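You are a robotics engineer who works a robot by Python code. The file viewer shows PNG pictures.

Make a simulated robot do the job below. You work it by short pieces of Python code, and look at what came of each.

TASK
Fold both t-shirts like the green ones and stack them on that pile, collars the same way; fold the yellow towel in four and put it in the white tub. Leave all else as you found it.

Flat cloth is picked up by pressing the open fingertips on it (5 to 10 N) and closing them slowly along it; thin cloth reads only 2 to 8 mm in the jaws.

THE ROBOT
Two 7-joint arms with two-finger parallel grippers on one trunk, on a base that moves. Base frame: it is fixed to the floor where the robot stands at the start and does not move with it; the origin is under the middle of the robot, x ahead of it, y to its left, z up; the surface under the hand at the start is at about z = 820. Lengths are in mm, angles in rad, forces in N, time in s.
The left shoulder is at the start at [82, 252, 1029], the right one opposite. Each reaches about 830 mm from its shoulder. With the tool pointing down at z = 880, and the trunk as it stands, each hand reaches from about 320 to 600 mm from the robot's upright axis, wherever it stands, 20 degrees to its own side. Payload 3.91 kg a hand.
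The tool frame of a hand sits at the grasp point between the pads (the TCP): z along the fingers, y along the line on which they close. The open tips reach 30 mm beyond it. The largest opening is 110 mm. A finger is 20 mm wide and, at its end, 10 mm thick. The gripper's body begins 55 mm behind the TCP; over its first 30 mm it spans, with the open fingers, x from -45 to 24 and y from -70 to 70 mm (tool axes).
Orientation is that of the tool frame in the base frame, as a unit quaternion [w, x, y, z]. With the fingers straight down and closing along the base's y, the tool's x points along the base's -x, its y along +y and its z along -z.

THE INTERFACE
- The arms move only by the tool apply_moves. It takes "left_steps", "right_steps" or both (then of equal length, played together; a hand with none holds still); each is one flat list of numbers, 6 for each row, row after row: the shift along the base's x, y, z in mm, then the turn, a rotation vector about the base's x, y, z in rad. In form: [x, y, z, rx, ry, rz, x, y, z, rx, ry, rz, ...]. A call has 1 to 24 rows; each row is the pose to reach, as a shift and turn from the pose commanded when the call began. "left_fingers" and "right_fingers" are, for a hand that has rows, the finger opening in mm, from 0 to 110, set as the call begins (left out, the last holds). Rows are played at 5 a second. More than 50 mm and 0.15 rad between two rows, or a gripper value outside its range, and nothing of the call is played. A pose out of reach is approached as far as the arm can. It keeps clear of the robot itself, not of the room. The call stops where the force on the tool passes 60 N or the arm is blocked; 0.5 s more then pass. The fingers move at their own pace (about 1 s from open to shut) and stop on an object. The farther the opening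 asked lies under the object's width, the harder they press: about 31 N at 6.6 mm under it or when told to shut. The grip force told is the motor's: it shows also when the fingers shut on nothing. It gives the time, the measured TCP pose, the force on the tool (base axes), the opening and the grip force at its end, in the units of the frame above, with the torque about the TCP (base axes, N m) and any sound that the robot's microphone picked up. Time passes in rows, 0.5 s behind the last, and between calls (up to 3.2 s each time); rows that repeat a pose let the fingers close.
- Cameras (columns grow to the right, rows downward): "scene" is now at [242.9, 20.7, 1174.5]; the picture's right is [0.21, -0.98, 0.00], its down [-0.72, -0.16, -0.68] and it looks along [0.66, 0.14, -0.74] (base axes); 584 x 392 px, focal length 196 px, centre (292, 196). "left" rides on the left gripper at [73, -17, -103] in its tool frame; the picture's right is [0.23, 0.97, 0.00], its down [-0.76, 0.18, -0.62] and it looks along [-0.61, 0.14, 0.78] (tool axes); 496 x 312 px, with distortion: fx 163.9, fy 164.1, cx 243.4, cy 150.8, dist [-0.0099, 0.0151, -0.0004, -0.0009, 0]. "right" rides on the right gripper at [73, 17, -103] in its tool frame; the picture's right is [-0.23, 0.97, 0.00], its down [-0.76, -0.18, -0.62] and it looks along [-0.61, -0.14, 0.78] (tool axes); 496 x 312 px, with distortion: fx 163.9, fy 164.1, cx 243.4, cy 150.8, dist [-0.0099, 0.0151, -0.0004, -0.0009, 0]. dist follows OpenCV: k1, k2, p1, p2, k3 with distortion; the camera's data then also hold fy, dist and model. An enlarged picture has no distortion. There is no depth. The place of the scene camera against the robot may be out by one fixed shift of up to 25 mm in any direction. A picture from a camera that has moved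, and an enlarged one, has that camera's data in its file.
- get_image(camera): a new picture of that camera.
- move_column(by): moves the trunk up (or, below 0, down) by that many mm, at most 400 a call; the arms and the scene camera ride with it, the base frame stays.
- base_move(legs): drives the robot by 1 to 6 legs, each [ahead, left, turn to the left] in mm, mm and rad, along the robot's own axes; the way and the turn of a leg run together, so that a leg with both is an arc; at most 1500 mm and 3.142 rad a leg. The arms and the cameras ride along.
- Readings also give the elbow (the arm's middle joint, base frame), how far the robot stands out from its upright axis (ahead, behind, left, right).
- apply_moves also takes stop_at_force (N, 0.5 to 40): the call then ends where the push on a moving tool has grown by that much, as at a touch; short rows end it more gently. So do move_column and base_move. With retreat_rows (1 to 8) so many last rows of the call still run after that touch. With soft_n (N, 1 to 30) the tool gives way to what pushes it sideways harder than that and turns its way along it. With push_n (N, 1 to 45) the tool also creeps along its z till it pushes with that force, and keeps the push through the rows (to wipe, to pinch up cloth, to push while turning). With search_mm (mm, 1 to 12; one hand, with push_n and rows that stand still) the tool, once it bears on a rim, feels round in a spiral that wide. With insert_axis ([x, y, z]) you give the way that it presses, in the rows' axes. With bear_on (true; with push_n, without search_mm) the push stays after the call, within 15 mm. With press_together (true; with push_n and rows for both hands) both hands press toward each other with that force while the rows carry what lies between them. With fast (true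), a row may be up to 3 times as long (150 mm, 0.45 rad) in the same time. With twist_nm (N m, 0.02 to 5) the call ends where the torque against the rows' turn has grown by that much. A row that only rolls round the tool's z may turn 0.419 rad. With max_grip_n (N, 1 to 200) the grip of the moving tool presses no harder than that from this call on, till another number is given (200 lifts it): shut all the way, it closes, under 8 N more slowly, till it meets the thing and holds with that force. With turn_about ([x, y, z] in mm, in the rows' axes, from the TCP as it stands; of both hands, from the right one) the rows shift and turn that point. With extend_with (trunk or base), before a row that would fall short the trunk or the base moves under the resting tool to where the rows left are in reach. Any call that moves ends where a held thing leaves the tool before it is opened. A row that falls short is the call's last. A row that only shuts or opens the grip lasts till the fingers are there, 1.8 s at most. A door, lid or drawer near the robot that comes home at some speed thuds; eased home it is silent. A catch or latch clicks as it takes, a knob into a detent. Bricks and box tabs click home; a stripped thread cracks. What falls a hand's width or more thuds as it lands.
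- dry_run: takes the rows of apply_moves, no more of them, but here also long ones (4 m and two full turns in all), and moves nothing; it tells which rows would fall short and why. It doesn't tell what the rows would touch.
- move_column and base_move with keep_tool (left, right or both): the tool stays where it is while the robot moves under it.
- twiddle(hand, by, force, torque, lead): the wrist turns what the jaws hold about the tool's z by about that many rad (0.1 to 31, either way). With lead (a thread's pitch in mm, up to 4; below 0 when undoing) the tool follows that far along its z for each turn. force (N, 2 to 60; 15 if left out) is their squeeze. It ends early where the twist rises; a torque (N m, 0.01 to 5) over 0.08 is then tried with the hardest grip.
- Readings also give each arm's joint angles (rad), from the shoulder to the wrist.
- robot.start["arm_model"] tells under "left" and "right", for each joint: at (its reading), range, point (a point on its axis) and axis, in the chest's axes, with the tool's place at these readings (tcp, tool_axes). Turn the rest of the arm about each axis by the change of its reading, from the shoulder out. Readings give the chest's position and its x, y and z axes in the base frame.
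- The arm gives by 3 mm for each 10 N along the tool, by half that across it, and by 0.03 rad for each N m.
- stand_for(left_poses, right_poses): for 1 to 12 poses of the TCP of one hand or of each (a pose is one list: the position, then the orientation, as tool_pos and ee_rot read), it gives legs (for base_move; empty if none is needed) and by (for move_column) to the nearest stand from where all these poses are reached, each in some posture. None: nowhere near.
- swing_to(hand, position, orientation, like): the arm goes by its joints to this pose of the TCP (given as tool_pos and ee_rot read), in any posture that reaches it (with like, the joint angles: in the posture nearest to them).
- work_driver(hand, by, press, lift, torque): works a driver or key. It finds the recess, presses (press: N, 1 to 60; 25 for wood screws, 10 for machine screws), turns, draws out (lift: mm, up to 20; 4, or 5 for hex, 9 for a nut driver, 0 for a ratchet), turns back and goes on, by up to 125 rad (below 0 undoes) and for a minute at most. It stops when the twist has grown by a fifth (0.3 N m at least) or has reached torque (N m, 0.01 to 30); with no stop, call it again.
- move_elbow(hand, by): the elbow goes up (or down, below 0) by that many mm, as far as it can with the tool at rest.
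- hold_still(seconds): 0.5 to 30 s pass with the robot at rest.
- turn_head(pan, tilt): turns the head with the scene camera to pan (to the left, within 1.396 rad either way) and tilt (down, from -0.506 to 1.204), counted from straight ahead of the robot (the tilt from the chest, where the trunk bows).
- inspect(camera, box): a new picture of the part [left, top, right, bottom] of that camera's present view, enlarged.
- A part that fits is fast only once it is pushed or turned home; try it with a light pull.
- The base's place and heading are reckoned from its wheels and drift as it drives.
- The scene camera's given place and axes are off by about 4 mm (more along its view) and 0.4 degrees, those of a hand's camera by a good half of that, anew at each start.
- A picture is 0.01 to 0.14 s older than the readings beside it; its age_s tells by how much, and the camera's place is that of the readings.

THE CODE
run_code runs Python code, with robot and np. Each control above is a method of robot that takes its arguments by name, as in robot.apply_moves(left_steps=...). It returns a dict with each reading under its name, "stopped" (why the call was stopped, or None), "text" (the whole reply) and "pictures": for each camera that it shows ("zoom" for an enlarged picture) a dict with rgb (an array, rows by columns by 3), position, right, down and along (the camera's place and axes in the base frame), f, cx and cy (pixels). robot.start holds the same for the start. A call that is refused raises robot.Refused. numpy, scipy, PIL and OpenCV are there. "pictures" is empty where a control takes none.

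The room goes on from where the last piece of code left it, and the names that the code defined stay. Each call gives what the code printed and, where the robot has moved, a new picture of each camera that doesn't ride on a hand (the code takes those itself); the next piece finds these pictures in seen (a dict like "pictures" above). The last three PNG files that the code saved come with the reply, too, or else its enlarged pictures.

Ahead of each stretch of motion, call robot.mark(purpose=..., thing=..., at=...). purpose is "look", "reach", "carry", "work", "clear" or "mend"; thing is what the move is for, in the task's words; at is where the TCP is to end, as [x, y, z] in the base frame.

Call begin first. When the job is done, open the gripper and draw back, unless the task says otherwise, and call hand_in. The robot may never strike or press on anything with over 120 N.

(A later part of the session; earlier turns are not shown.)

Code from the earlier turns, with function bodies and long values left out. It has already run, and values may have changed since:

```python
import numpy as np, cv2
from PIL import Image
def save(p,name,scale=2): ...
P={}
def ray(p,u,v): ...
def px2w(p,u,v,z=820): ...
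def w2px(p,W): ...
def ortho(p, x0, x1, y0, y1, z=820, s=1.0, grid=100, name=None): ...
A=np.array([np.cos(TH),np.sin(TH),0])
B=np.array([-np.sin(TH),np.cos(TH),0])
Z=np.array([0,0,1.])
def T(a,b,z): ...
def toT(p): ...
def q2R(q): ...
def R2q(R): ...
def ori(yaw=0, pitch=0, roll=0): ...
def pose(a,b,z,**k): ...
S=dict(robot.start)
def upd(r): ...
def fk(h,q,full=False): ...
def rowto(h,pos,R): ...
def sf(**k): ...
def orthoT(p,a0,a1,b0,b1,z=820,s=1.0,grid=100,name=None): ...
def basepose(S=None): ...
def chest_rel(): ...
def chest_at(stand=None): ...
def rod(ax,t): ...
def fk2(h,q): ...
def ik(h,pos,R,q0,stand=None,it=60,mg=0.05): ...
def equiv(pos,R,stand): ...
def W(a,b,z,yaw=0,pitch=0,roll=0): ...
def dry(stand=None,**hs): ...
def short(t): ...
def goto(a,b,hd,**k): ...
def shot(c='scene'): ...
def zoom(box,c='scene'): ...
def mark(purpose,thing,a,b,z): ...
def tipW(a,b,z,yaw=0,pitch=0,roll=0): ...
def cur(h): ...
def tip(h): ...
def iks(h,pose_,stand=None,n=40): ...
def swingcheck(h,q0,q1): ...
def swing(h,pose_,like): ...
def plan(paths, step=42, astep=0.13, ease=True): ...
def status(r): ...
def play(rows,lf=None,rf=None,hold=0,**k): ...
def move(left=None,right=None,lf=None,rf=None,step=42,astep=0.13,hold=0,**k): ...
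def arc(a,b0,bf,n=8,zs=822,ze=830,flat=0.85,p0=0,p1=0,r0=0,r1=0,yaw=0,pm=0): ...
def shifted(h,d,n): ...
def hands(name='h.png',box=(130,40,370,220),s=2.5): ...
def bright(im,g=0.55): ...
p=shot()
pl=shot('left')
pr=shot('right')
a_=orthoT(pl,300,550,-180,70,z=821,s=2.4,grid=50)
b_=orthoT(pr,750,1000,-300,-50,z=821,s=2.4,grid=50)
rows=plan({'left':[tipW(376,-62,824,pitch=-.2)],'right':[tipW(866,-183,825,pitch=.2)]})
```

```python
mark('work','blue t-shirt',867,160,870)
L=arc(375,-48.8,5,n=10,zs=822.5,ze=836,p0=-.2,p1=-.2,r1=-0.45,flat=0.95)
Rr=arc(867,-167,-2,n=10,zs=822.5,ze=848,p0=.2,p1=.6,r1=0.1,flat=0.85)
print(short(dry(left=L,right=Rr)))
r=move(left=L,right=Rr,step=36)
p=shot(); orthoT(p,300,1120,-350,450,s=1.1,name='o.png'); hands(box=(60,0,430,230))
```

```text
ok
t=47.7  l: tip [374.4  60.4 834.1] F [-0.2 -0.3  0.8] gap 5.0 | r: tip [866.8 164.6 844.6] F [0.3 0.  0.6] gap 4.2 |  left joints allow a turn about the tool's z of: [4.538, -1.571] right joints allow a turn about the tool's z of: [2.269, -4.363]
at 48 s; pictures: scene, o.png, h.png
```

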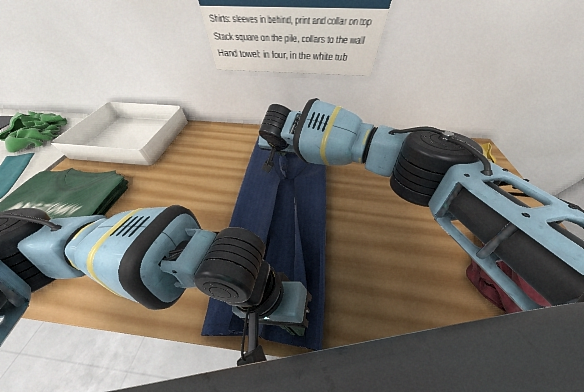

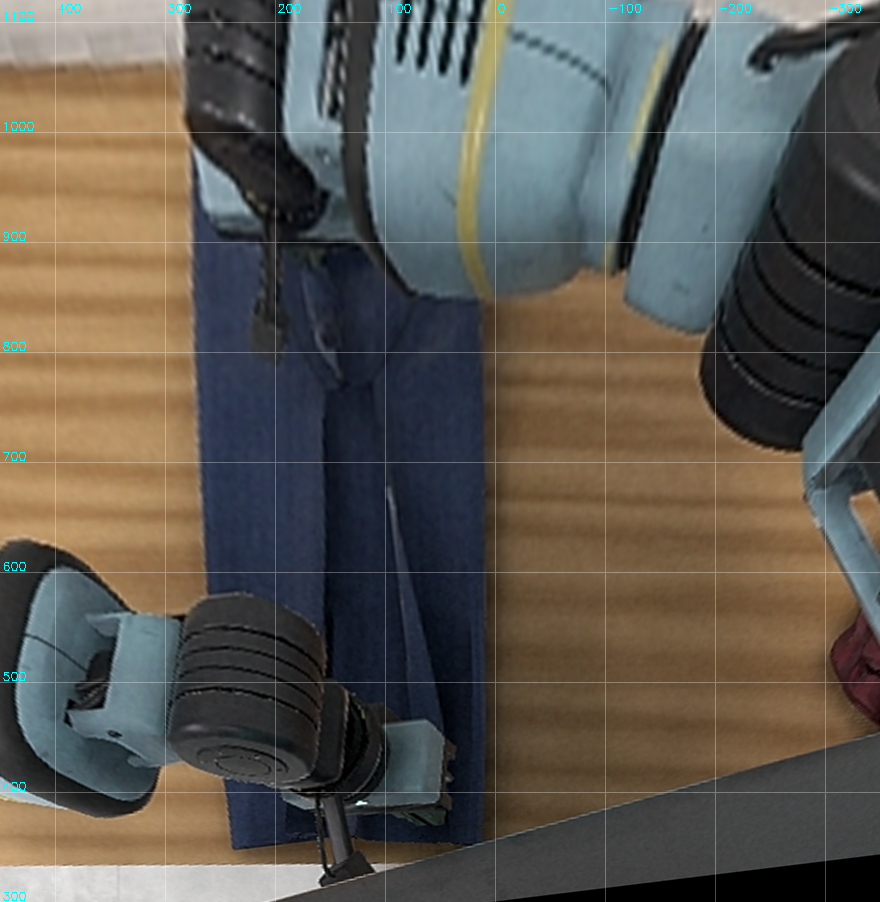

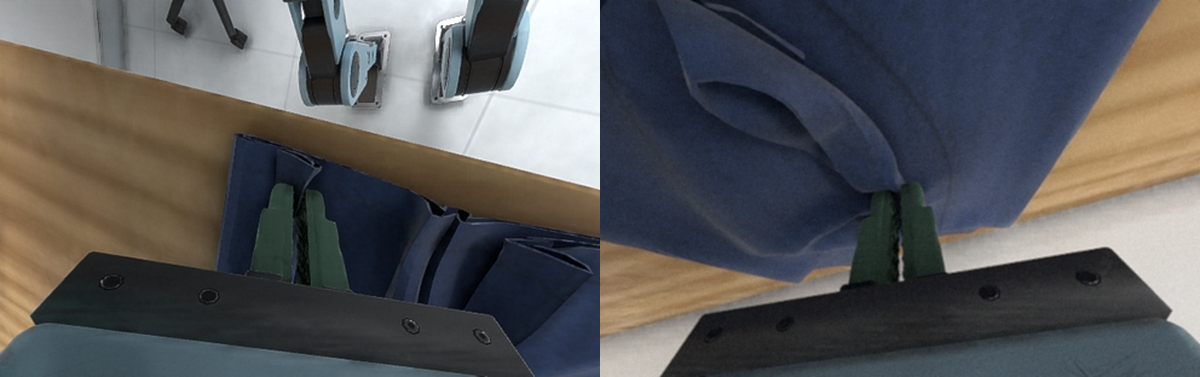

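```python
mark('clear','blue t-shirt',800,0,1000)
L=[tipW(375,64,838,pitch=-.2,roll=-.45),tipW(378,95,880,pitch=-.2,roll=-.35),tipW(376,205,875,pitch=-.12),tipW(373,226,829,pitch=-.1)]
Rr=[tipW(866,165,850,pitch=.6,roll=.1),tipW(845,160,900,pitch=.6,roll=.1),tipW(760,-20,980,pitch=.55),tipW(720,-120,1000,pitch=.5)]
rows=plan({'left':L,'right':Rr})
for h in rows: rows[h]=[cur(h)]*1+rows[h]
r=play(rows,lf=22,rf=26)
mark('mend','blue t-shirt',374,262,855)
r=play({'left':[tipW(373,222,825,pitch=-.1)]},hold=5,push_n=6)
p=shot(); orthoT(p,300,1120,-350,450,s=1.1,name='o.png'); hands(box=(60,0,430,230))
```

```text
t=51.5  l: tip [373.8 225.5 828.1] F [ 0.1 -0.   0.3] gap 22.0 | r: tip [ 720.  -120.8  999.9] F [ 0.6 -0.2  0.2] gap 26.2 |  left joints allow a turn about the tool's z of: [4.538, -1.571] right joints allow a turn about the tool's z of: [1.745, -4.363]
t=53.0  l: tip [372.8 222.2 823.4] F [1.1 1.4 6. ] gap 21.8 | r: tip [ 720.2 -120.5  999.7] F [ 0.5 -0.4  0.3] gap 26.2 |  left joints allow a turn about the tool's z of: [4.538, -1.571]
at 53 s; pictures: scene, o.png, h.png
```

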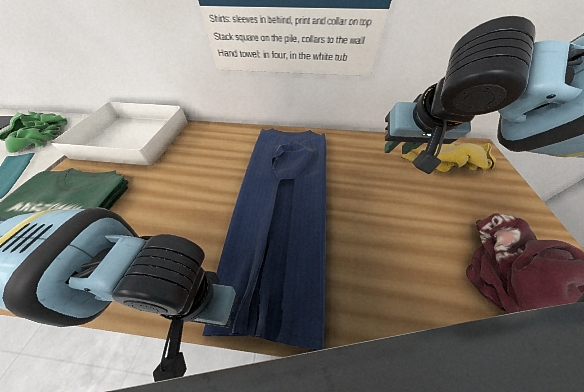

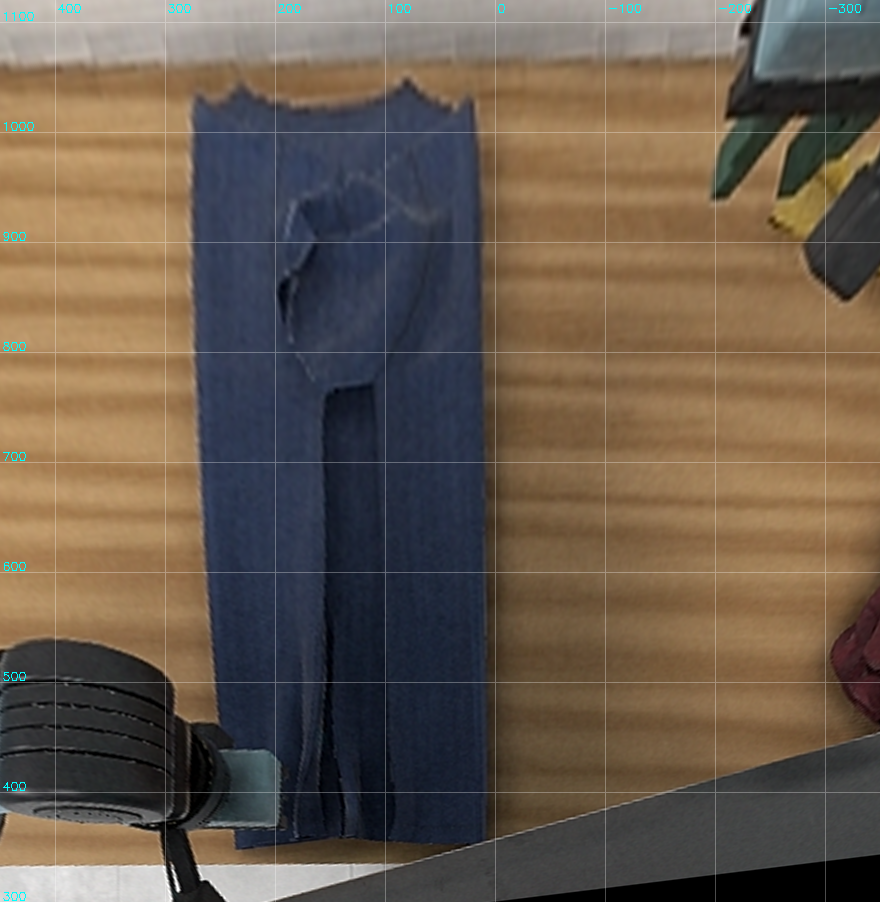

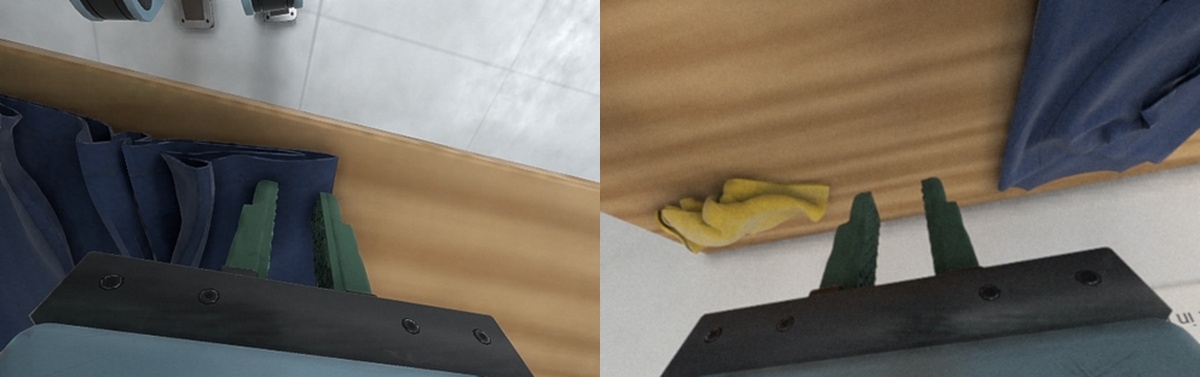

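```python
r=play({'left':shifted('left',(3,36,0),6)},hold=1,push_n=6)
mark('clear','blue t-shirt',620,380,1000)
r=move(left=[tipW(380,260,860,pitch=-.1),tipW(520,380,980,pitch=.3)])
p=shot(); save(p,'s.png'); im=orthoT(p,300,1120,-350,450,s=1.1); Image.fromarray(bright(im,.7)).save('o.png')
```

```text
t=54.6  l: tip [375.5 256.9 823.4] F [ 0.3 -1.8  5.9] gap 22.4 | r: tip [ 720.  -120.8  999.8] F [ 0.4 -0.4  0.2] gap 26.2 |  left joints allow a turn about the tool's z of: [4.363, -1.571]
t=56.7  l: tip [519.6 382.1 977.6] F [-0.5  0.1  0. ] gap 22.0 | r: tip [ 720.2 -120.5  999.8] F [ 0.4 -0.3  0.3] gap 26.2 |  left joints allow a turn about the tool's z of: [3.84, -2.094]
at 57 s; pictures: scene, s.png, o.png
```

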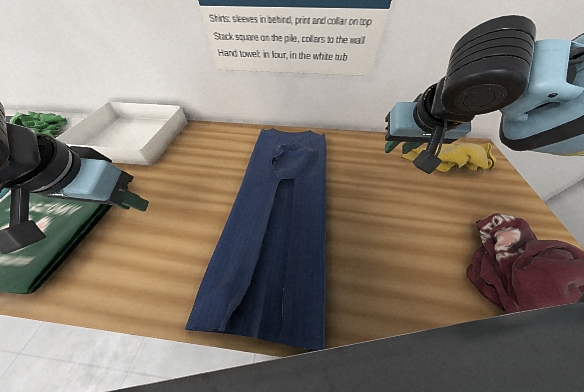

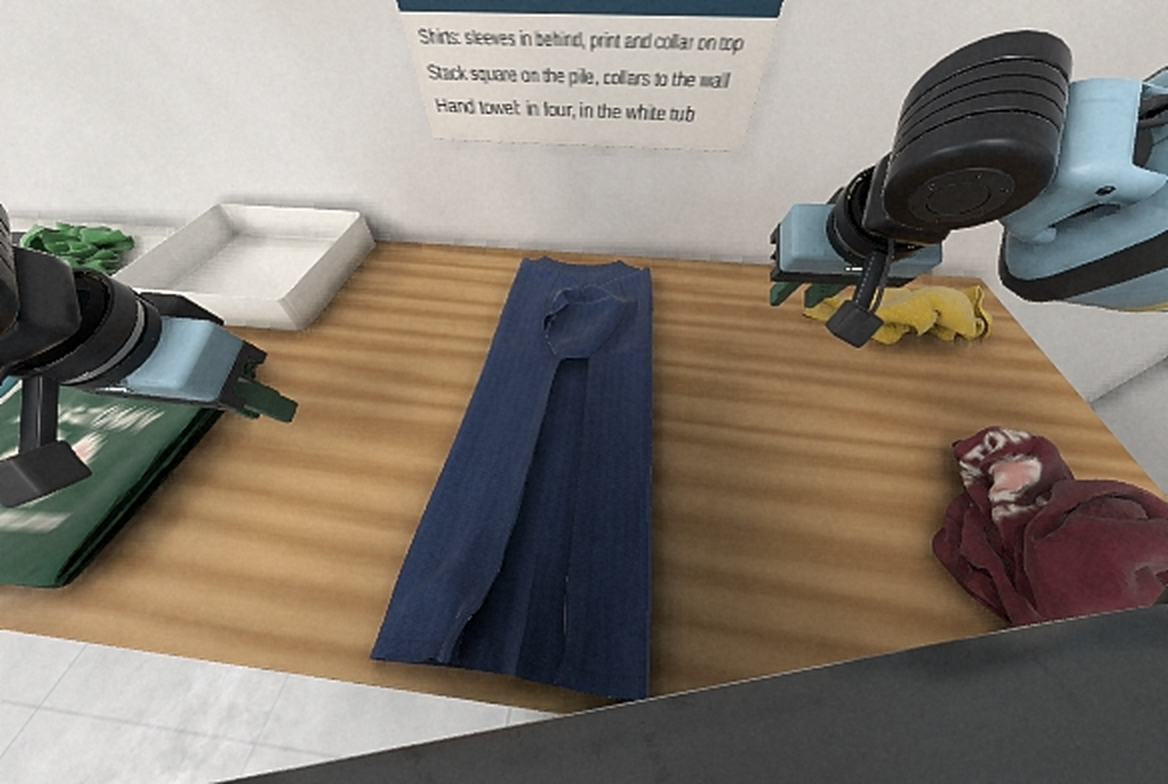

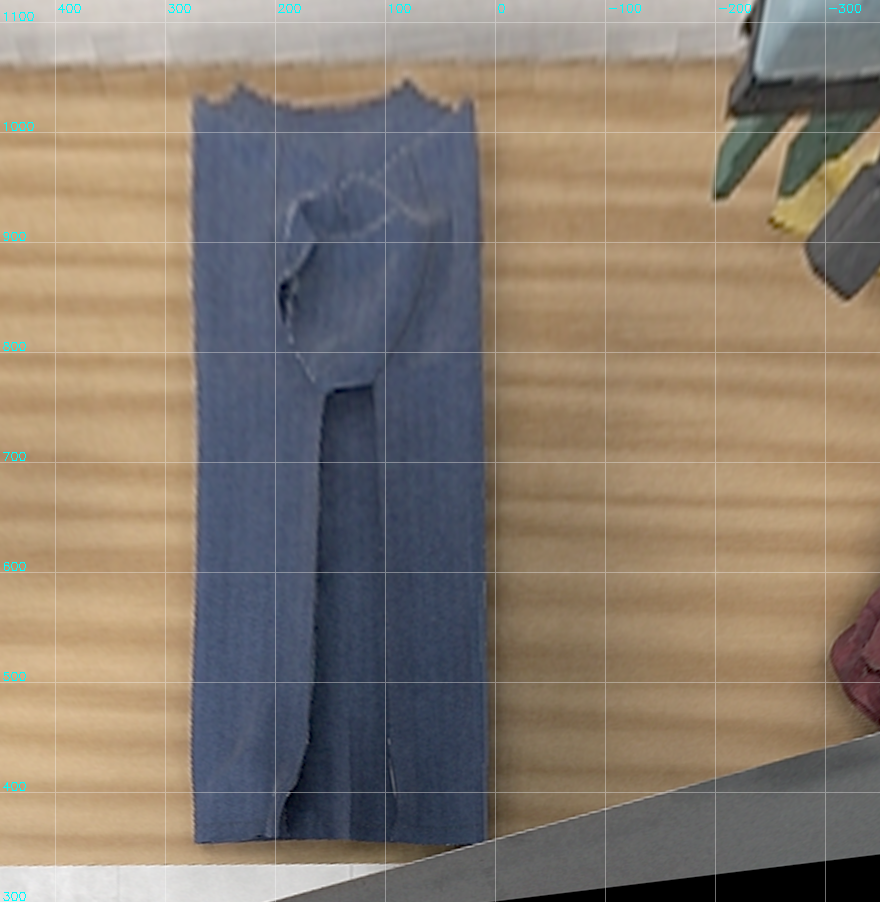

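```python
for sa in [210,225,240]:
  for pit in [0.45,0.55,0.65]:
    L=[tipW(800,270,950,pitch=.5),tipW(1012,252,860,pitch=pit),tipW(1012,252,822,pitch=pit),tipW(1012,240,822,pitch=pit),tipW(860,240,985,pitch=.85),tipW(700,240,1130,pitch=1.0)]
    Rr=[tipW(800,20,950,pitch=.5),tipW(1012,42,860,pitch=pit),tipW(1012,42,822,pitch=pit),tipW(1012,54,822,pitch=pit),tipW(860,54,985,pitch=.85),tipW(700,54,1130,pitch=1.0)]
    print(sa,pit,short(dry((sa,145,0),left=L,right=Rr)))
for sa in [-100,-60,0]:
  for pit in [1.0,1.2,1.4]:
    L=[tipW(700,240,1130,pitch=1.0),tipW(530,240,1000,pitch=(1+pit)/2),tipW(370,240,840,pitch=pit)]
    Rr=[tipW(700,54,1130,pitch=1.0),tipW(530,54,1000,pitch=(1+pit)/2),tipW(370,54,840,pitch=pit)]
    print(sa,pit,short(dry((sa,145,0),left=L,right=Rr)))
for u,v in [(155,42),(192,16)]: print('chair',toT(px2w(P['right'],u,v,0)).round())
print(toT(px2w(P['right'],90,35,480)).round(),toT(px2w(P['right'],128,15,480)).round())
```

```text
210 0.45 left hand row 2, 3, 4 row 2: the arm is stretched; short by 12.0 mm and 0.0 rad | right hand row 2, 3, 4 row 2: the arm is stretched; short by 18.0 mm and 0.0 rad
210 0.55 left hand row 4 row 4: the arm is stretched; short by 7.0 mm and 0.0 rad | right hand row 3, 4 row 3: the arm is stretched; short by 18.0 mm and 0.0 rad
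210 0.65 ok
225 0.45 left hand row 4 row 4: the arm is stretched; short by 12.0 mm and 0.0 rad | right hand row 3, 4 row 3: the arm is stretched; short by 29.0 mm and 0.0 rad
225 0.55 ok
225 0.65 ok
240 0.45 ok
240 0.55 ok
240 0.65 ok
-100 1.0 ok
-100 1.2 ok
-100 1.4 ok
-60 1.0 ok
-60 1.2 ok
-60 1.4 ok
0 1.0 left hand row 3 row 3: joint 4 at its end (1 is at the shoulder); short by 80.0 mm and 0.0 rad
0 1.2 ok
0 1.4 ok
chair [ 155. -808.    0.]
chair [ 157. -543.    0.]
[ 108. -774.  480.] [ 126. -622.  480.]
at 57 s; pictures: scene
```

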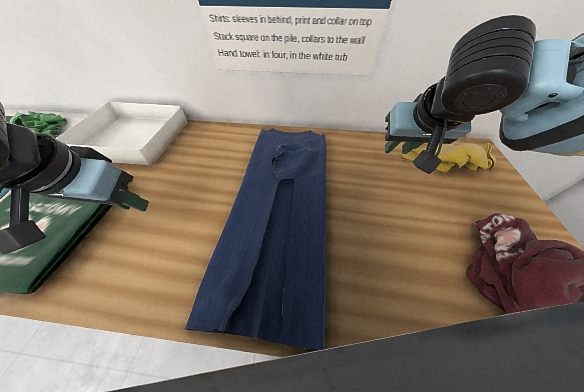

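```python
mark('reach','blue t-shirt',1000,250,850)
r=goto(230,145,0.0)
upd(robot.turn_head(pan=0.0,tilt=0.85))
p=shot(); im=orthoT(p,600,1120,-100,400,s=1.8,grid=50); Image.fromarray(bright(im,.7)).save('o.png')
```

```text
stand [240.1 144.8] -0.021 None
at 59 s; pictures: scene, o.png
```

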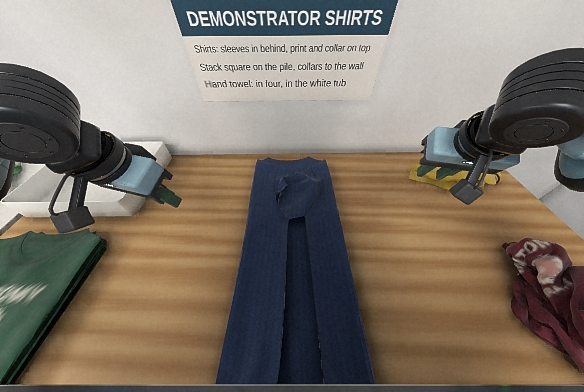

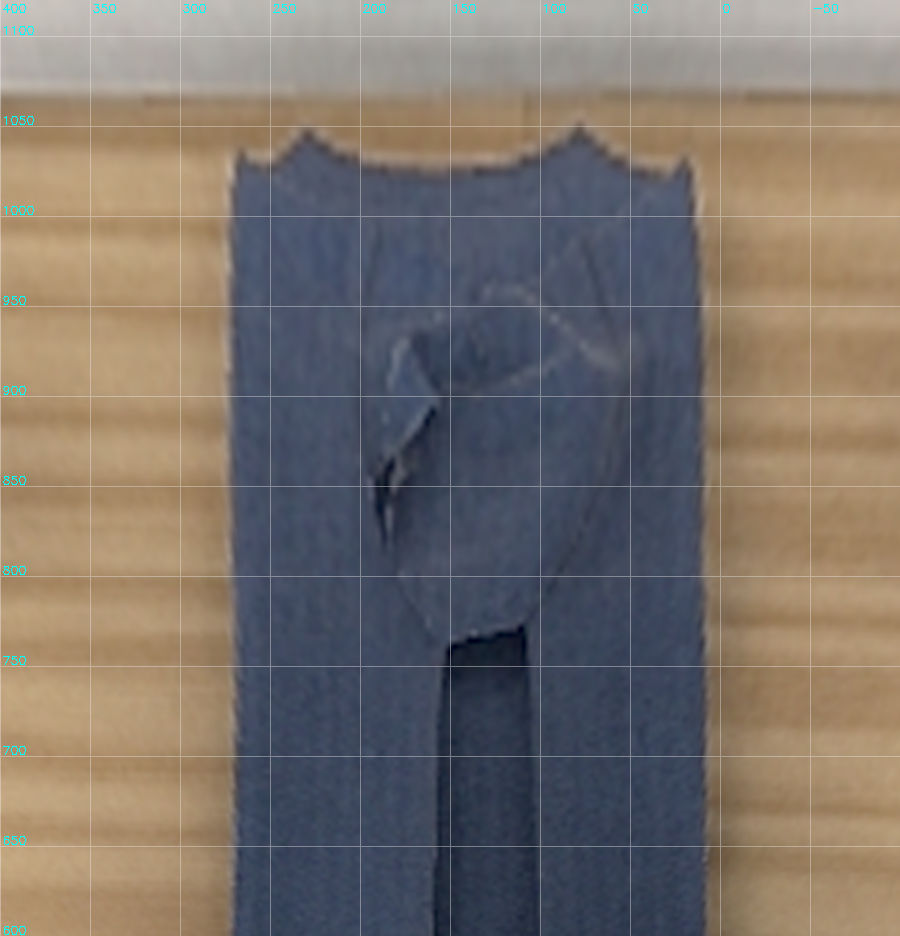

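```python
mark('reach','blue t-shirt',995,245,855)
L=[tipW(900,270,910,pitch=.48),tipW(1003,246,846,pitch=.5)]; Rr=[tipW(900,15,910,pitch=.48),tipW(1003,41,846,pitch=.5)]
print(short(dry(left=L+[tipW(1010,232,822,pitch=.5)],right=Rr+[tipW(1010,55,822,pitch=.5)])))
r=move(left=L,right=Rr,lf=32,rf=32)
def handortho(cl,cr,z=823,half=100,g=.7,name='o.png'):
    ims=[]
    for h,c in (('left',cl),('right',cr)):
        if c is None: continue
        ims.append(bright(orthoT(shot(h),c[0]-half,c[0]+half,c[1]-half,c[1]+half,z=z,s=300/half,grid=50)[:600,:600],g))
    Image.fromarray(np.hstack(ims)).save(name)
handortho((1000,245),(1000,45)); hands()
```

```text
ok
t=61.8  l: tip [1002.9  245.7  846.2] F [-0.5  0.4  0.2] gap 32.0 | r: tip [1002.9   41.9  846.3] F [ 0.2 -0.3  0.5] gap 32.2 |  left joints allow a turn about the tool's z of: [3.665, -2.269] right joints allow a turn about the tool's z of: [2.443, -3.665]
at 62 s; pictures: scene, o.png, h.png
```

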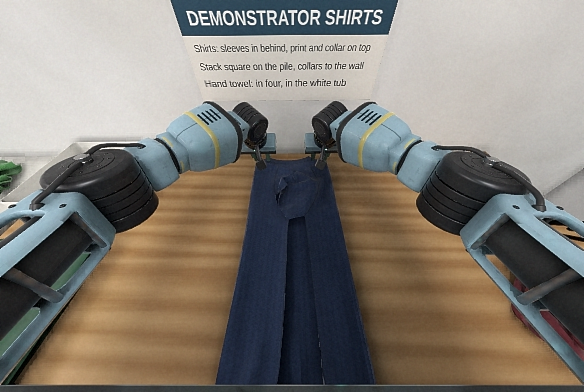

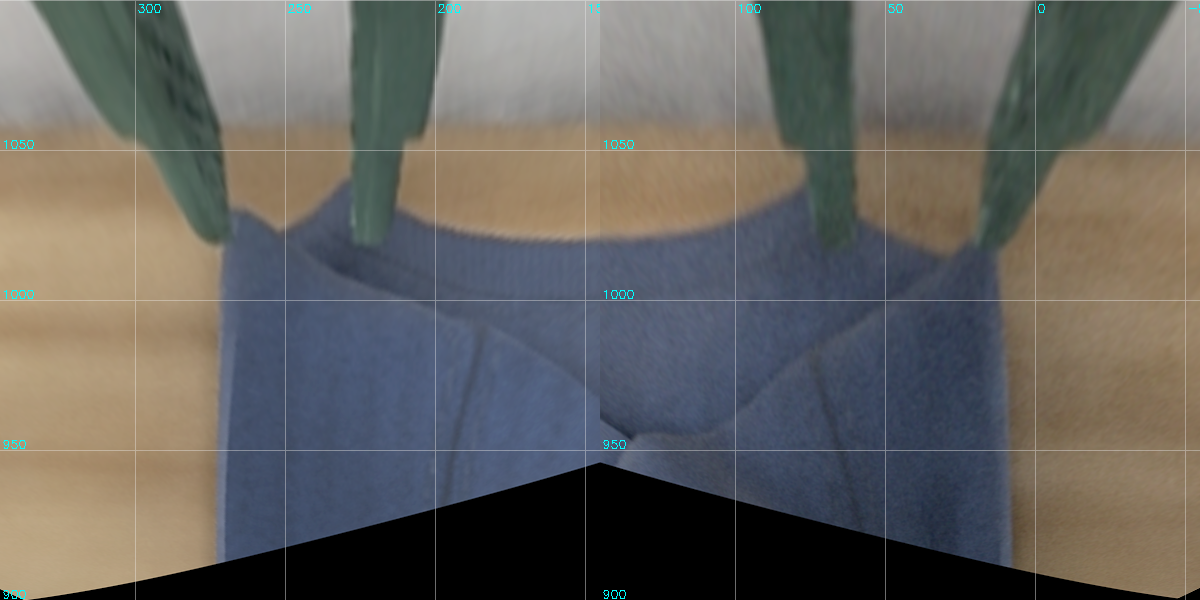

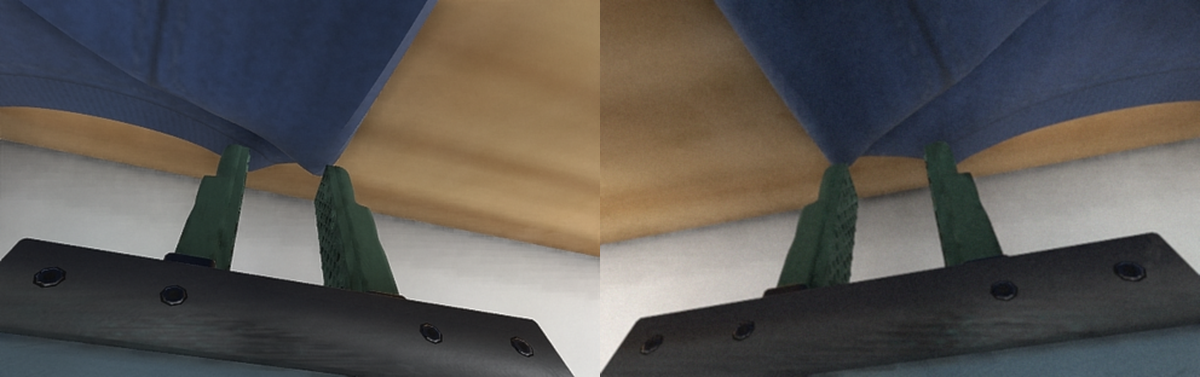

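```python
def pinch(targets,shifts,push=7,n=6):
    rows=plan({h:[t] for h,t in targets.items()})
    r=play(rows,hold=n,push_n=push)
    for k in range(2):
        if all(np.dot(S[h+'_ft_force'],-cur(h)[1].apply([0,0,1]))>push*0.6 for h in targets): break
        r=play({h:[cur(h)] for h in targets},hold=4,push_n=push)
    kw={('lf' if h=='left' else 'rf'):0 for h in targets}
    return play({h:shifted(h,shifts[h],4) for h in targets},hold=3,push_n=push,max_grip_n=30,**kw)
r=pinch({'left':tipW(1004,246,829,pitch=.5),'right':tipW(995,39,829,pitch=.5)},{'left':(0,-12,0),'right':(0,12,0)})
hands()
```

```text
t=63.3  l: tip [1006.7  245.6  826.7] F [-1.9  0.   6.3] gap 32.0 | r: tip [997.7  38.1 825.3] F [-1.4 -0.8  6.9] gap 32.2 |  left joints allow a turn about the tool's z of: [3.665, -2.443] right joints allow a turn about the tool's z of: [2.443, -3.665]
t=64.9  l: tip [1008.   235.5  826.1] F [-1.   2.6  8. ] gap 3.8 | r: tip [999.3  49.7 825.4] F [ 0.1 -2.4  6.7] gap 4.2 |  left joints allow a turn about the tool's z of: [3.665, -2.443] right joints allow a turn about the tool's z of: [2.443, -3.665]
at 65 s; pictures: scene, h.png
```

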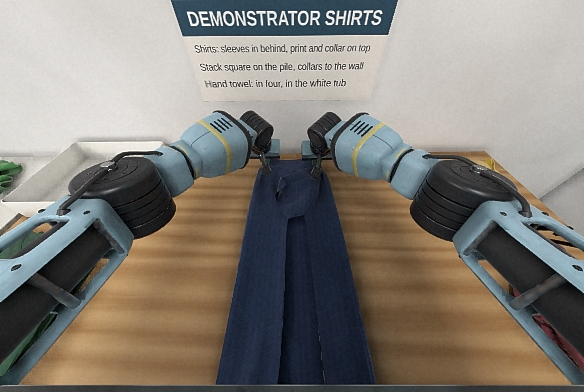

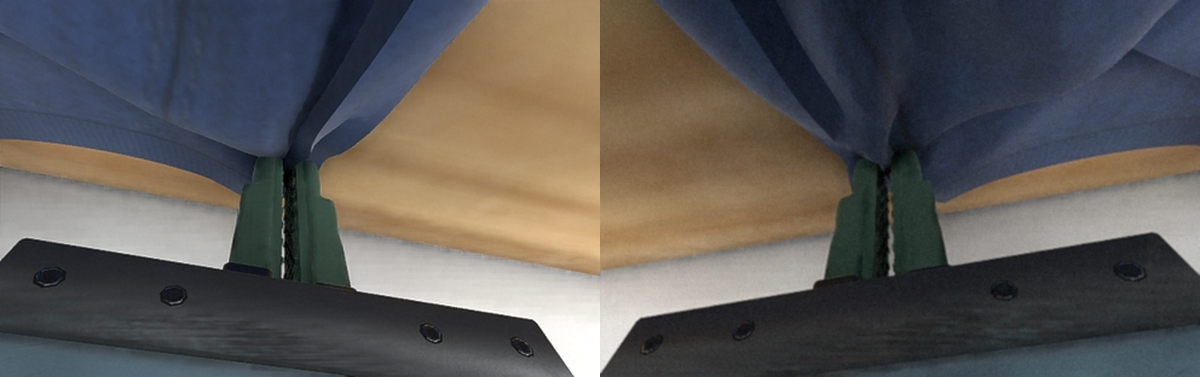

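```python
mark('work','blue t-shirt',680,236,1135)
L=[tipW(985,236,865,pitch=.55),tipW(850,236,995,pitch=.8),tipW(700,236,1120,pitch=1.0)]
Rr=[tipW(977,49,865,pitch=.55),tipW(846,49,991,pitch=.8),tipW(700,49,1112,pitch=1.0)]
print(short(dry(left=L,right=Rr)))
r=move(left=L,right=Rr,step=34)
p=shot(); Image.fromarray(bright(np.array(Image.fromarray(p['rgb']).resize((1168,784),Image.LANCZOS)),.7)).save('s.png'); hands(box=(60,0,430,230))
```

```text
ok
t=68.0  l: tip [ 699.4  234.9 1114.7] F [-0.3  0.3 -0.5] gap 3.6 | r: tip [ 701.    49.4 1106.8] F [ 0.2 -0.4 -0.2] gap 4.0 |  left joints allow a turn about the tool's z of: [4.887, -1.222] right joints allow a turn about the tool's z of: [1.396, -4.887]
at 69 s; pictures: scene, s.png, h.png
```

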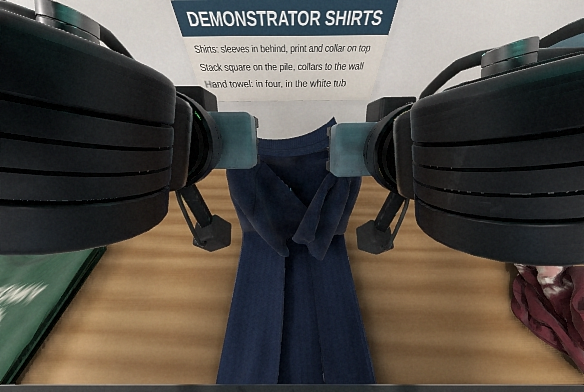

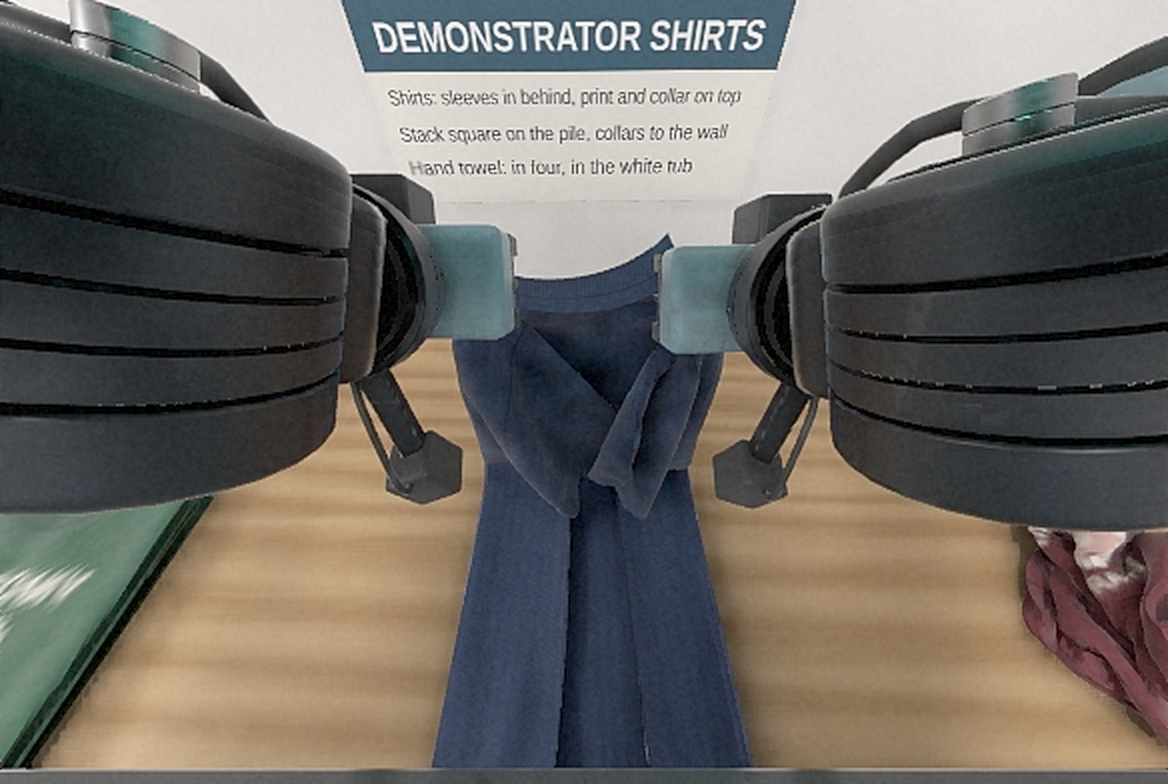

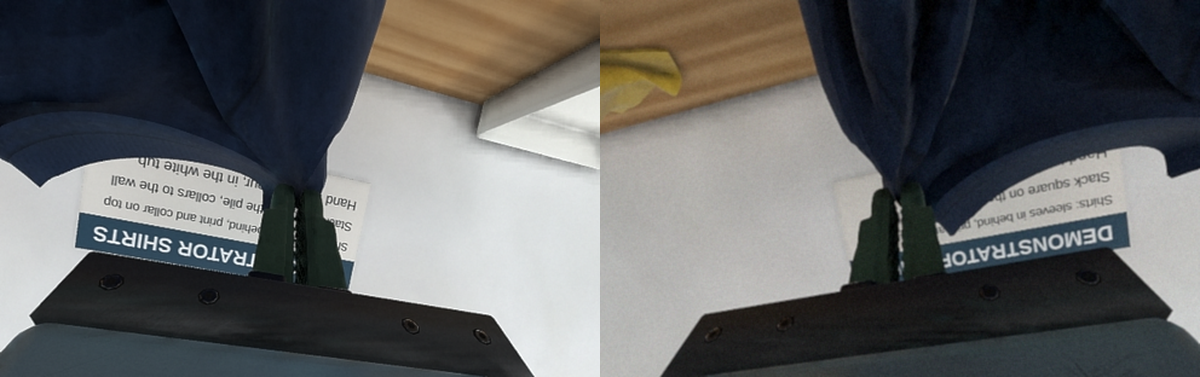

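```python
mark('work','blue t-shirt',352,236,856)
r=goto(-35,145,-0.0,keep_tool='both'); status(r)
L=[tipW(660,236,1105,pitch=1.02),tipW(520,236,978,pitch=1.15),tipW(400,236,866,pitch=1.25),tipW(378,236,846,pitch=1.27)]
Rr=[tipW(665,49,1098,pitch=1.02),tipW(528,49,975,pitch=1.15),tipW(409,49,866,pitch=1.25),tipW(387,49,846,pitch=1.27)]
print(short(dry(left=L,right=Rr)))
p=shot(); im=orthoT(p,300,800,-100,400,s=1.8,grid=50); Image.fromarray(bright(im,.7)).save('o.png')
```

```text
stand [-38.  142.7] 0.007 None
t=75.2  l: tip [ 702.   228.6 1115.8] F [-0.9  0.6 -0.5] gap 3.6 | r: tip [ 701.5   43.1 1107.3] F [-0.  -0.2  0.3] gap 4.0 |  
ok
at 76 s; pictures: scene, o.png
```

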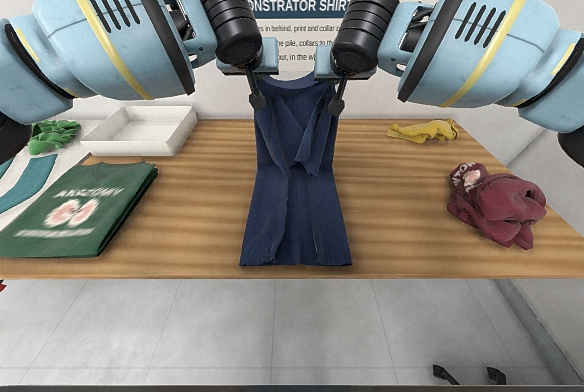

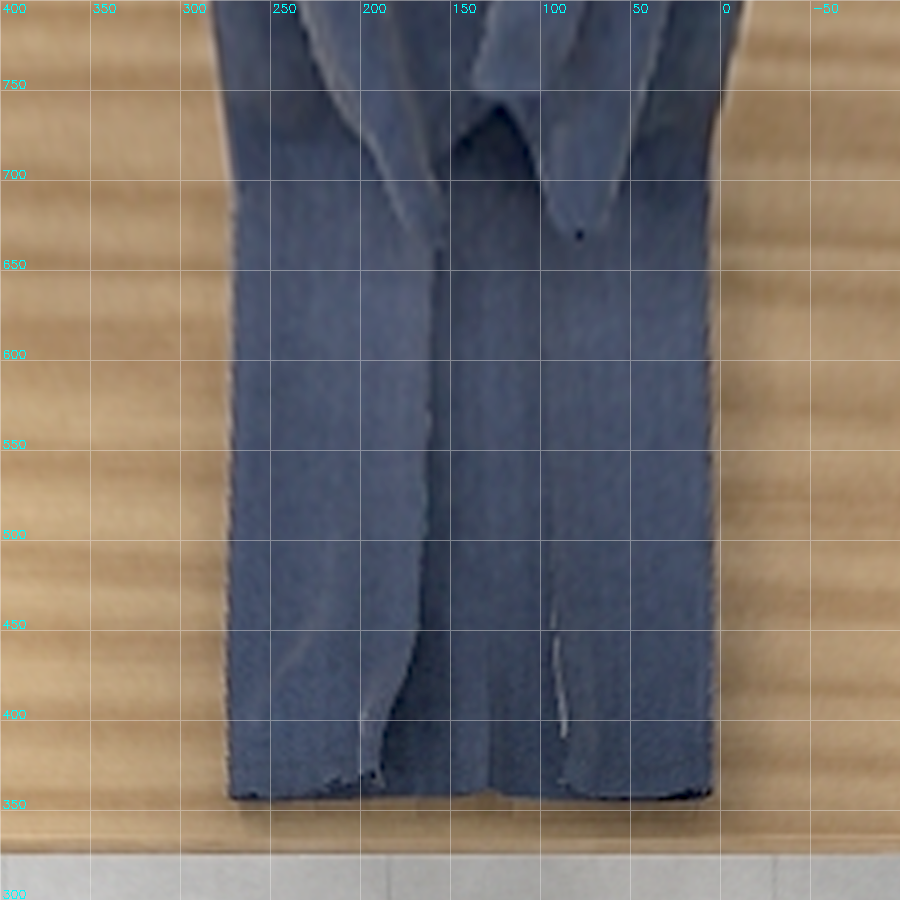

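```python
L=[tipW(660,231,1103,pitch=1.02),tipW(520,233,978,pitch=1.15),tipW(400,233,866,pitch=1.25),tipW(378,233,846,pitch=1.27)]
Rr=[tipW(665,44,1096,pitch=1.02),tipW(528,45,975,pitch=1.15),tipW(409,45,866,pitch=1.25),tipW(387,45,846,pitch=1.27)]
r=move(left=L,right=Rr,step=32)
def zs(box,name='z.png',g=.65,c='scene'):
    z=zoom(box,c); Image.fromarray(bright(np.array(Image.fromarray(z['rgb'].astype(np.uint8)).resize((1168,int(1168*z['rgb'].shape[0]/z['rgb'].shape[1])),Image.LANCZOS)),g)).save(name); return z
z=zs([200,150,400,290]); hands(box=(60,0,430,230))
```

```text
t=79.2  l: tip [378.4 232.8 846.5] F [-0.2  0.7  0.1] gap 3.6 | r: tip [387.1  45.  846.8] F [ 0.9 -0.3  2.6] gap 4.2 |  left joints allow a turn about the tool's z of: [4.712, -2.269] right joints allow a turn about the tool's z of: [2.269, -4.887]
at 80 s; pictures: scene, z.png, h.png
```

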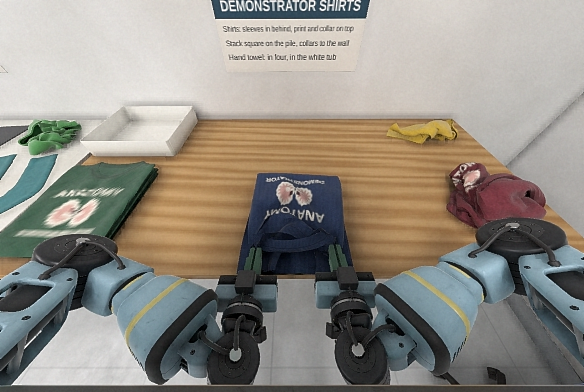

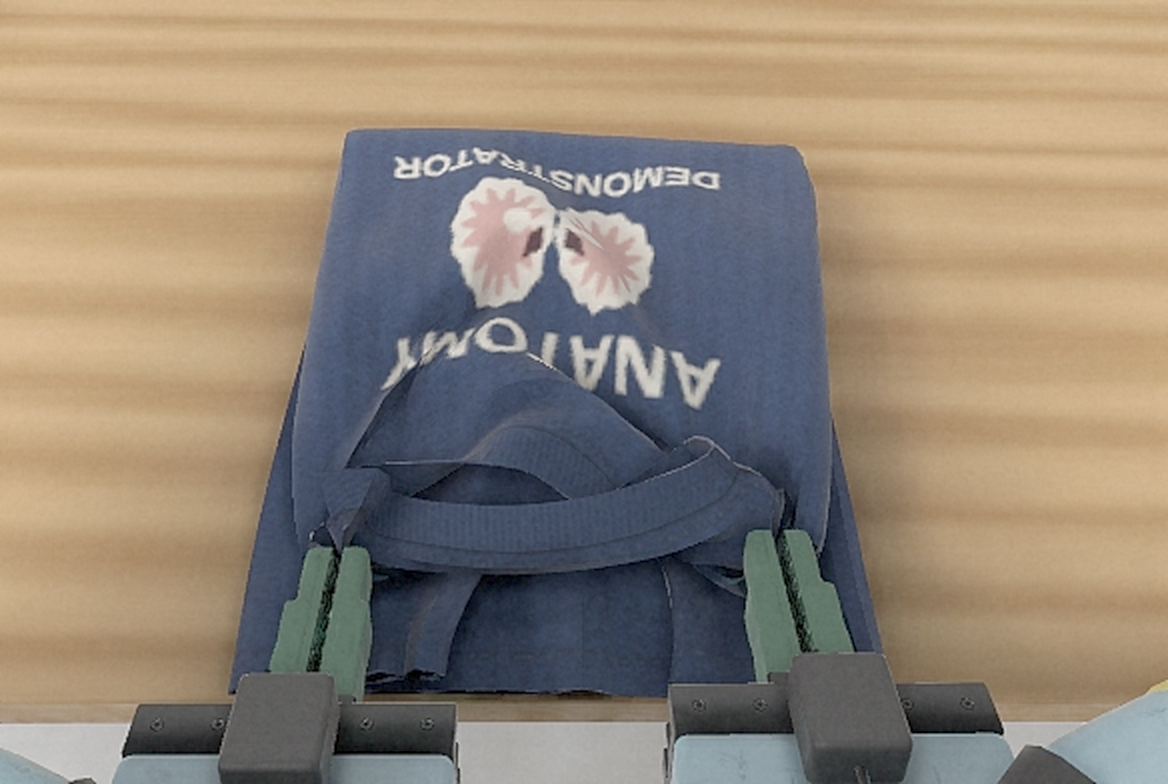

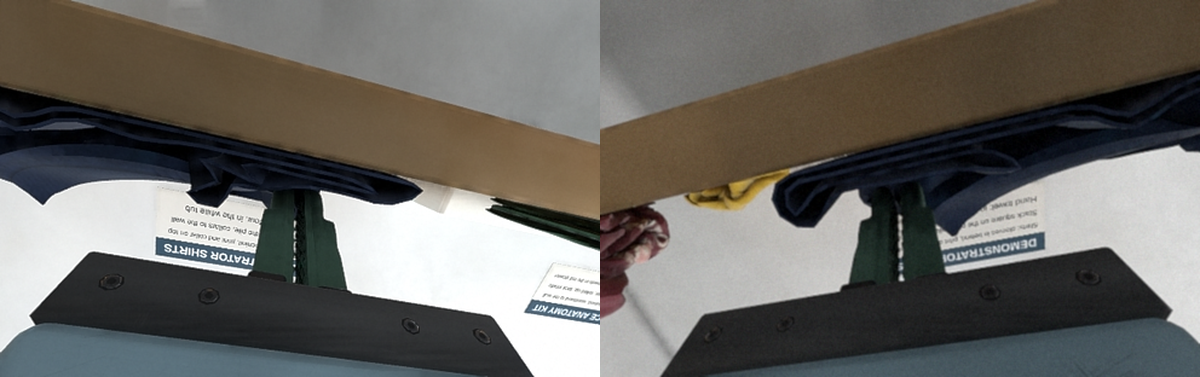

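```python
L=[tipW(366,234,850,pitch=1.5)]; Rr=[tipW(370,44,851,pitch=1.5)]
L2=[tipW(364,238,851,pitch=1.5),tipW(325,238,858,pitch=1.45),tipW(310,260,930,pitch=1.1)]; Rr2=[tipW(368,40,852,pitch=1.5),tipW(325,40,858,pitch=1.45),tipW(310,20,930,pitch=1.1)]
print(short(dry(left=L+L2,right=Rr+Rr2)))
r=move(left=L,right=Rr,astep=0.08)
mark('clear','blue t-shirt',300,260,950)
rows=plan({'left':L2,'right':Rr2},step=25)
for h in rows: rows[h]=[cur(h)]*2+rows[h]
r=play(rows,lf=30,rf=30)
z=zs([215,160,385,285]); im=orthoT(z,300,800,-100,400,z=835,s=1.8,grid=50); Image.fromarray(bright(im,.7)).save('o.png')
```

```text
left hand row 4 row 4: joint 4, 6 at its end (1 is at the shoulder); short by 59.0 mm and 0.244 rad | right hand row 4 row 4: joint 4, 6 at its end (1 is at the shoulder); short by 60.0 mm and 0.244 rad
t=81.0  l: tip [365.9 234.  849.1] F [-0.4  0.8 -0.4] gap 3.6 | r: tip [370.1  43.8 850.5] F [ 0.5 -0.3  1.7] gap 4.0 |  left joints allow a turn about the tool's z of: [4.712, -1.571] right joints allow a turn about the tool's z of: [1.571, -4.712]
t=83.2  l: tip [315.4 242.5 875.1] F [-0.6  0.6 -0.5] gap 29.6 | r: tip [319.2  33.8 871.7] F [-0.1 -0.3  0.6] gap 30.0 |  left hand out of reach, approached as far as the arm can: row 7 (row 7: joint 4, 6 at its end (1 is at the shoulder); short by 4.0 mm and 0.017 rad) right hand out of reach, approached as far as the arm can: row 7 (row 7: joint 4, 6 at its end (1 is at the shoulder); short by 6.0 mm and 0.035 rad) left joints allow a turn about the tool's z of: [4.363, -1.92] right joints allow a turn about the tool's z of: [1.92, -4.363]
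at 83 s; pictures: scene, z.png, o.png
```

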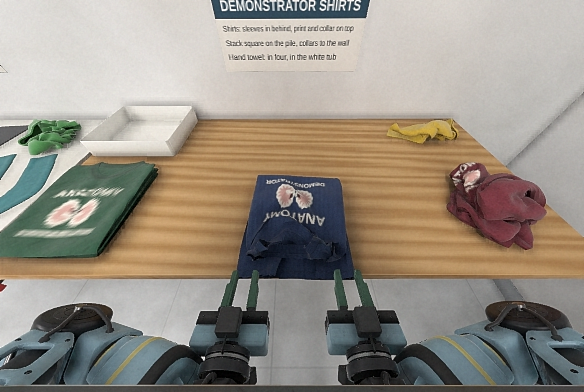

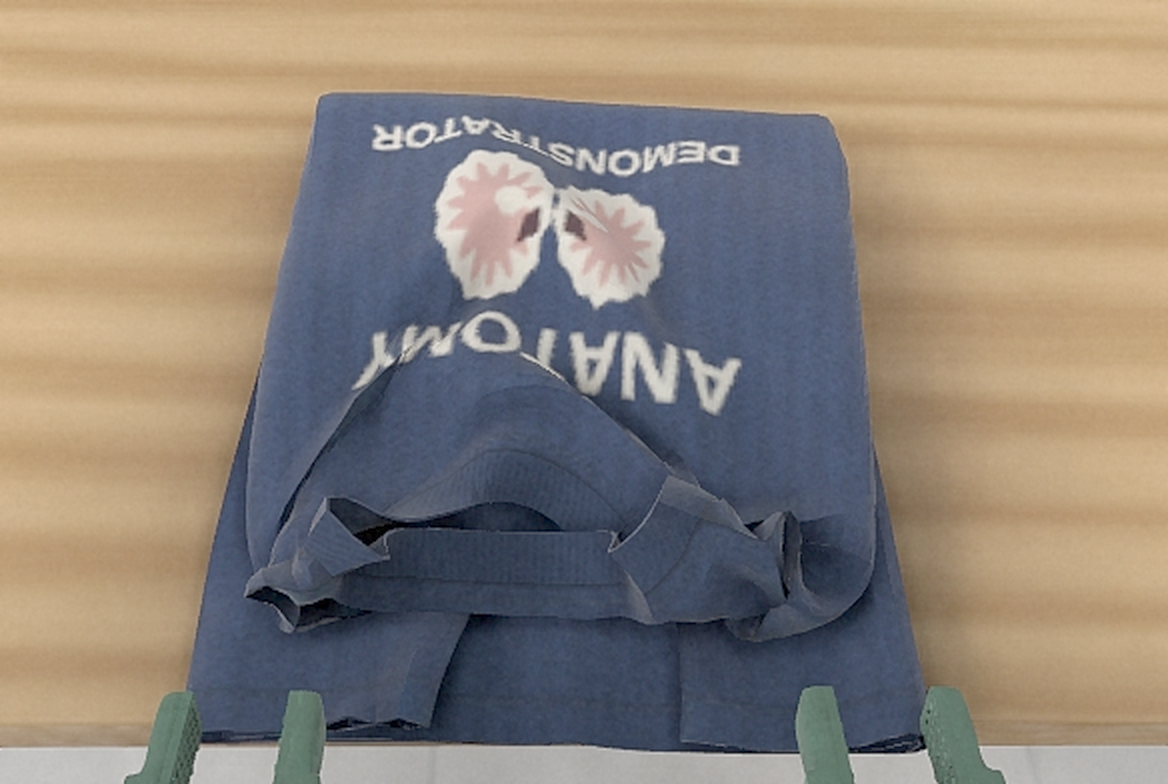

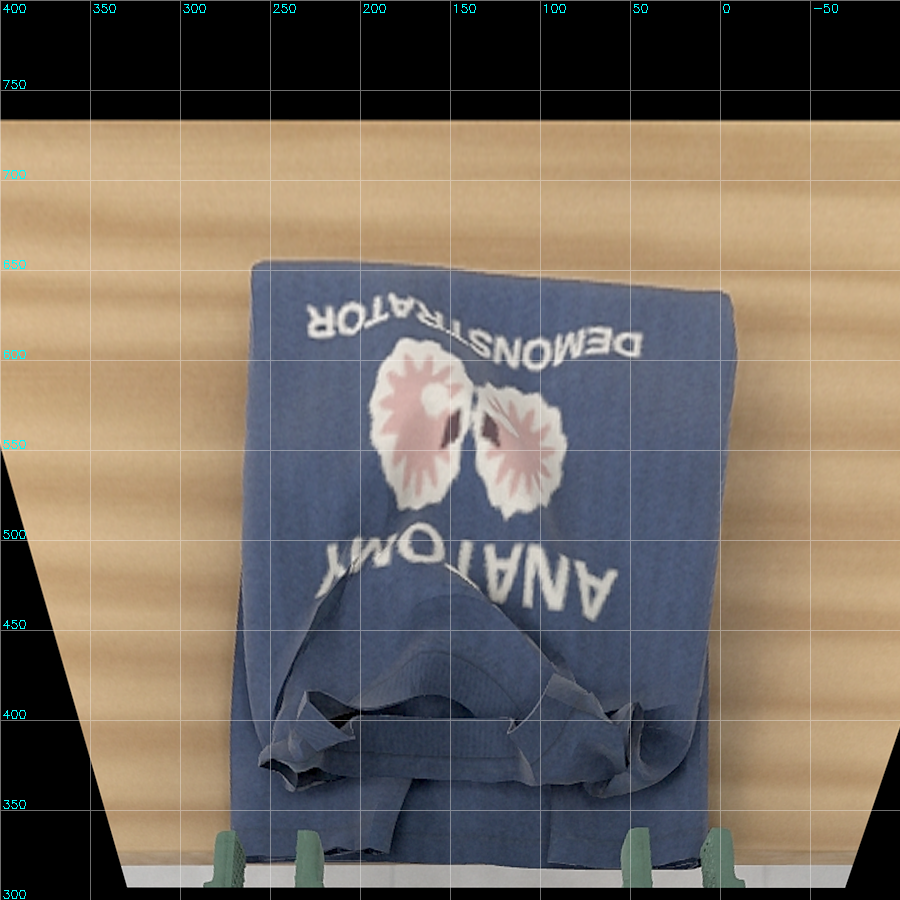

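```python
pl=shot('left'); pr=shot('right'); print(toT(pl['position']),toT(pr['position']))
def elev(p,a,b0,b1,z0,z1,s=3):
    bs=np.arange(b1,b0,-1/s); zs_=np.arange(z1,z0,-1/s); Zz,Bb=np.meshgrid(zs_,bs,indexing='ij')
    Wp=a*A+Bb[...,None]*B+Zz[...,None]*Z; u,v=w2px(p,Wp)
    im=np.ascontiguousarray(bright(cv2.remap(p['rgb'].astype(np.uint8),u.astype(np.float32),v.astype(np.float32),cv2.INTER_CUBIC),.5))
    st=20 if s>=2 else 100
    for z in range(int(np.ceil(z0/st))*st,z1,st): cv2.line(im,(0,int((z1-z)*s)),(im.shape[1],int((z1-z)*s)),(255,255,0),1); cv2.putText(im,str(z),(2,int((z1-z)*s)-2),0,.4,(255,0,0),1)
    st=50 if s>=2 else 100
    for b in range(int(np.ceil(b0/st))*st,b1,st): cv2.putText(im,str(b),(int((b1-b)*s),12),0,.4,(255,0,0),1); cv2.line(im,(int((b1-b)*s),0),(int((b1-b)*s),20),(255,0,0),1)
    return im
Image.fromarray(np.vstack([elev(pl,390,-50,330,790,900),elev(pr,390,-50,330,790,900)])).save('e.png')
```

```text
[168.80308383 224.83747216 838.8       ] [172.20475497  51.18918212 833.4       ]
at 83 s; pictures: e.png
```

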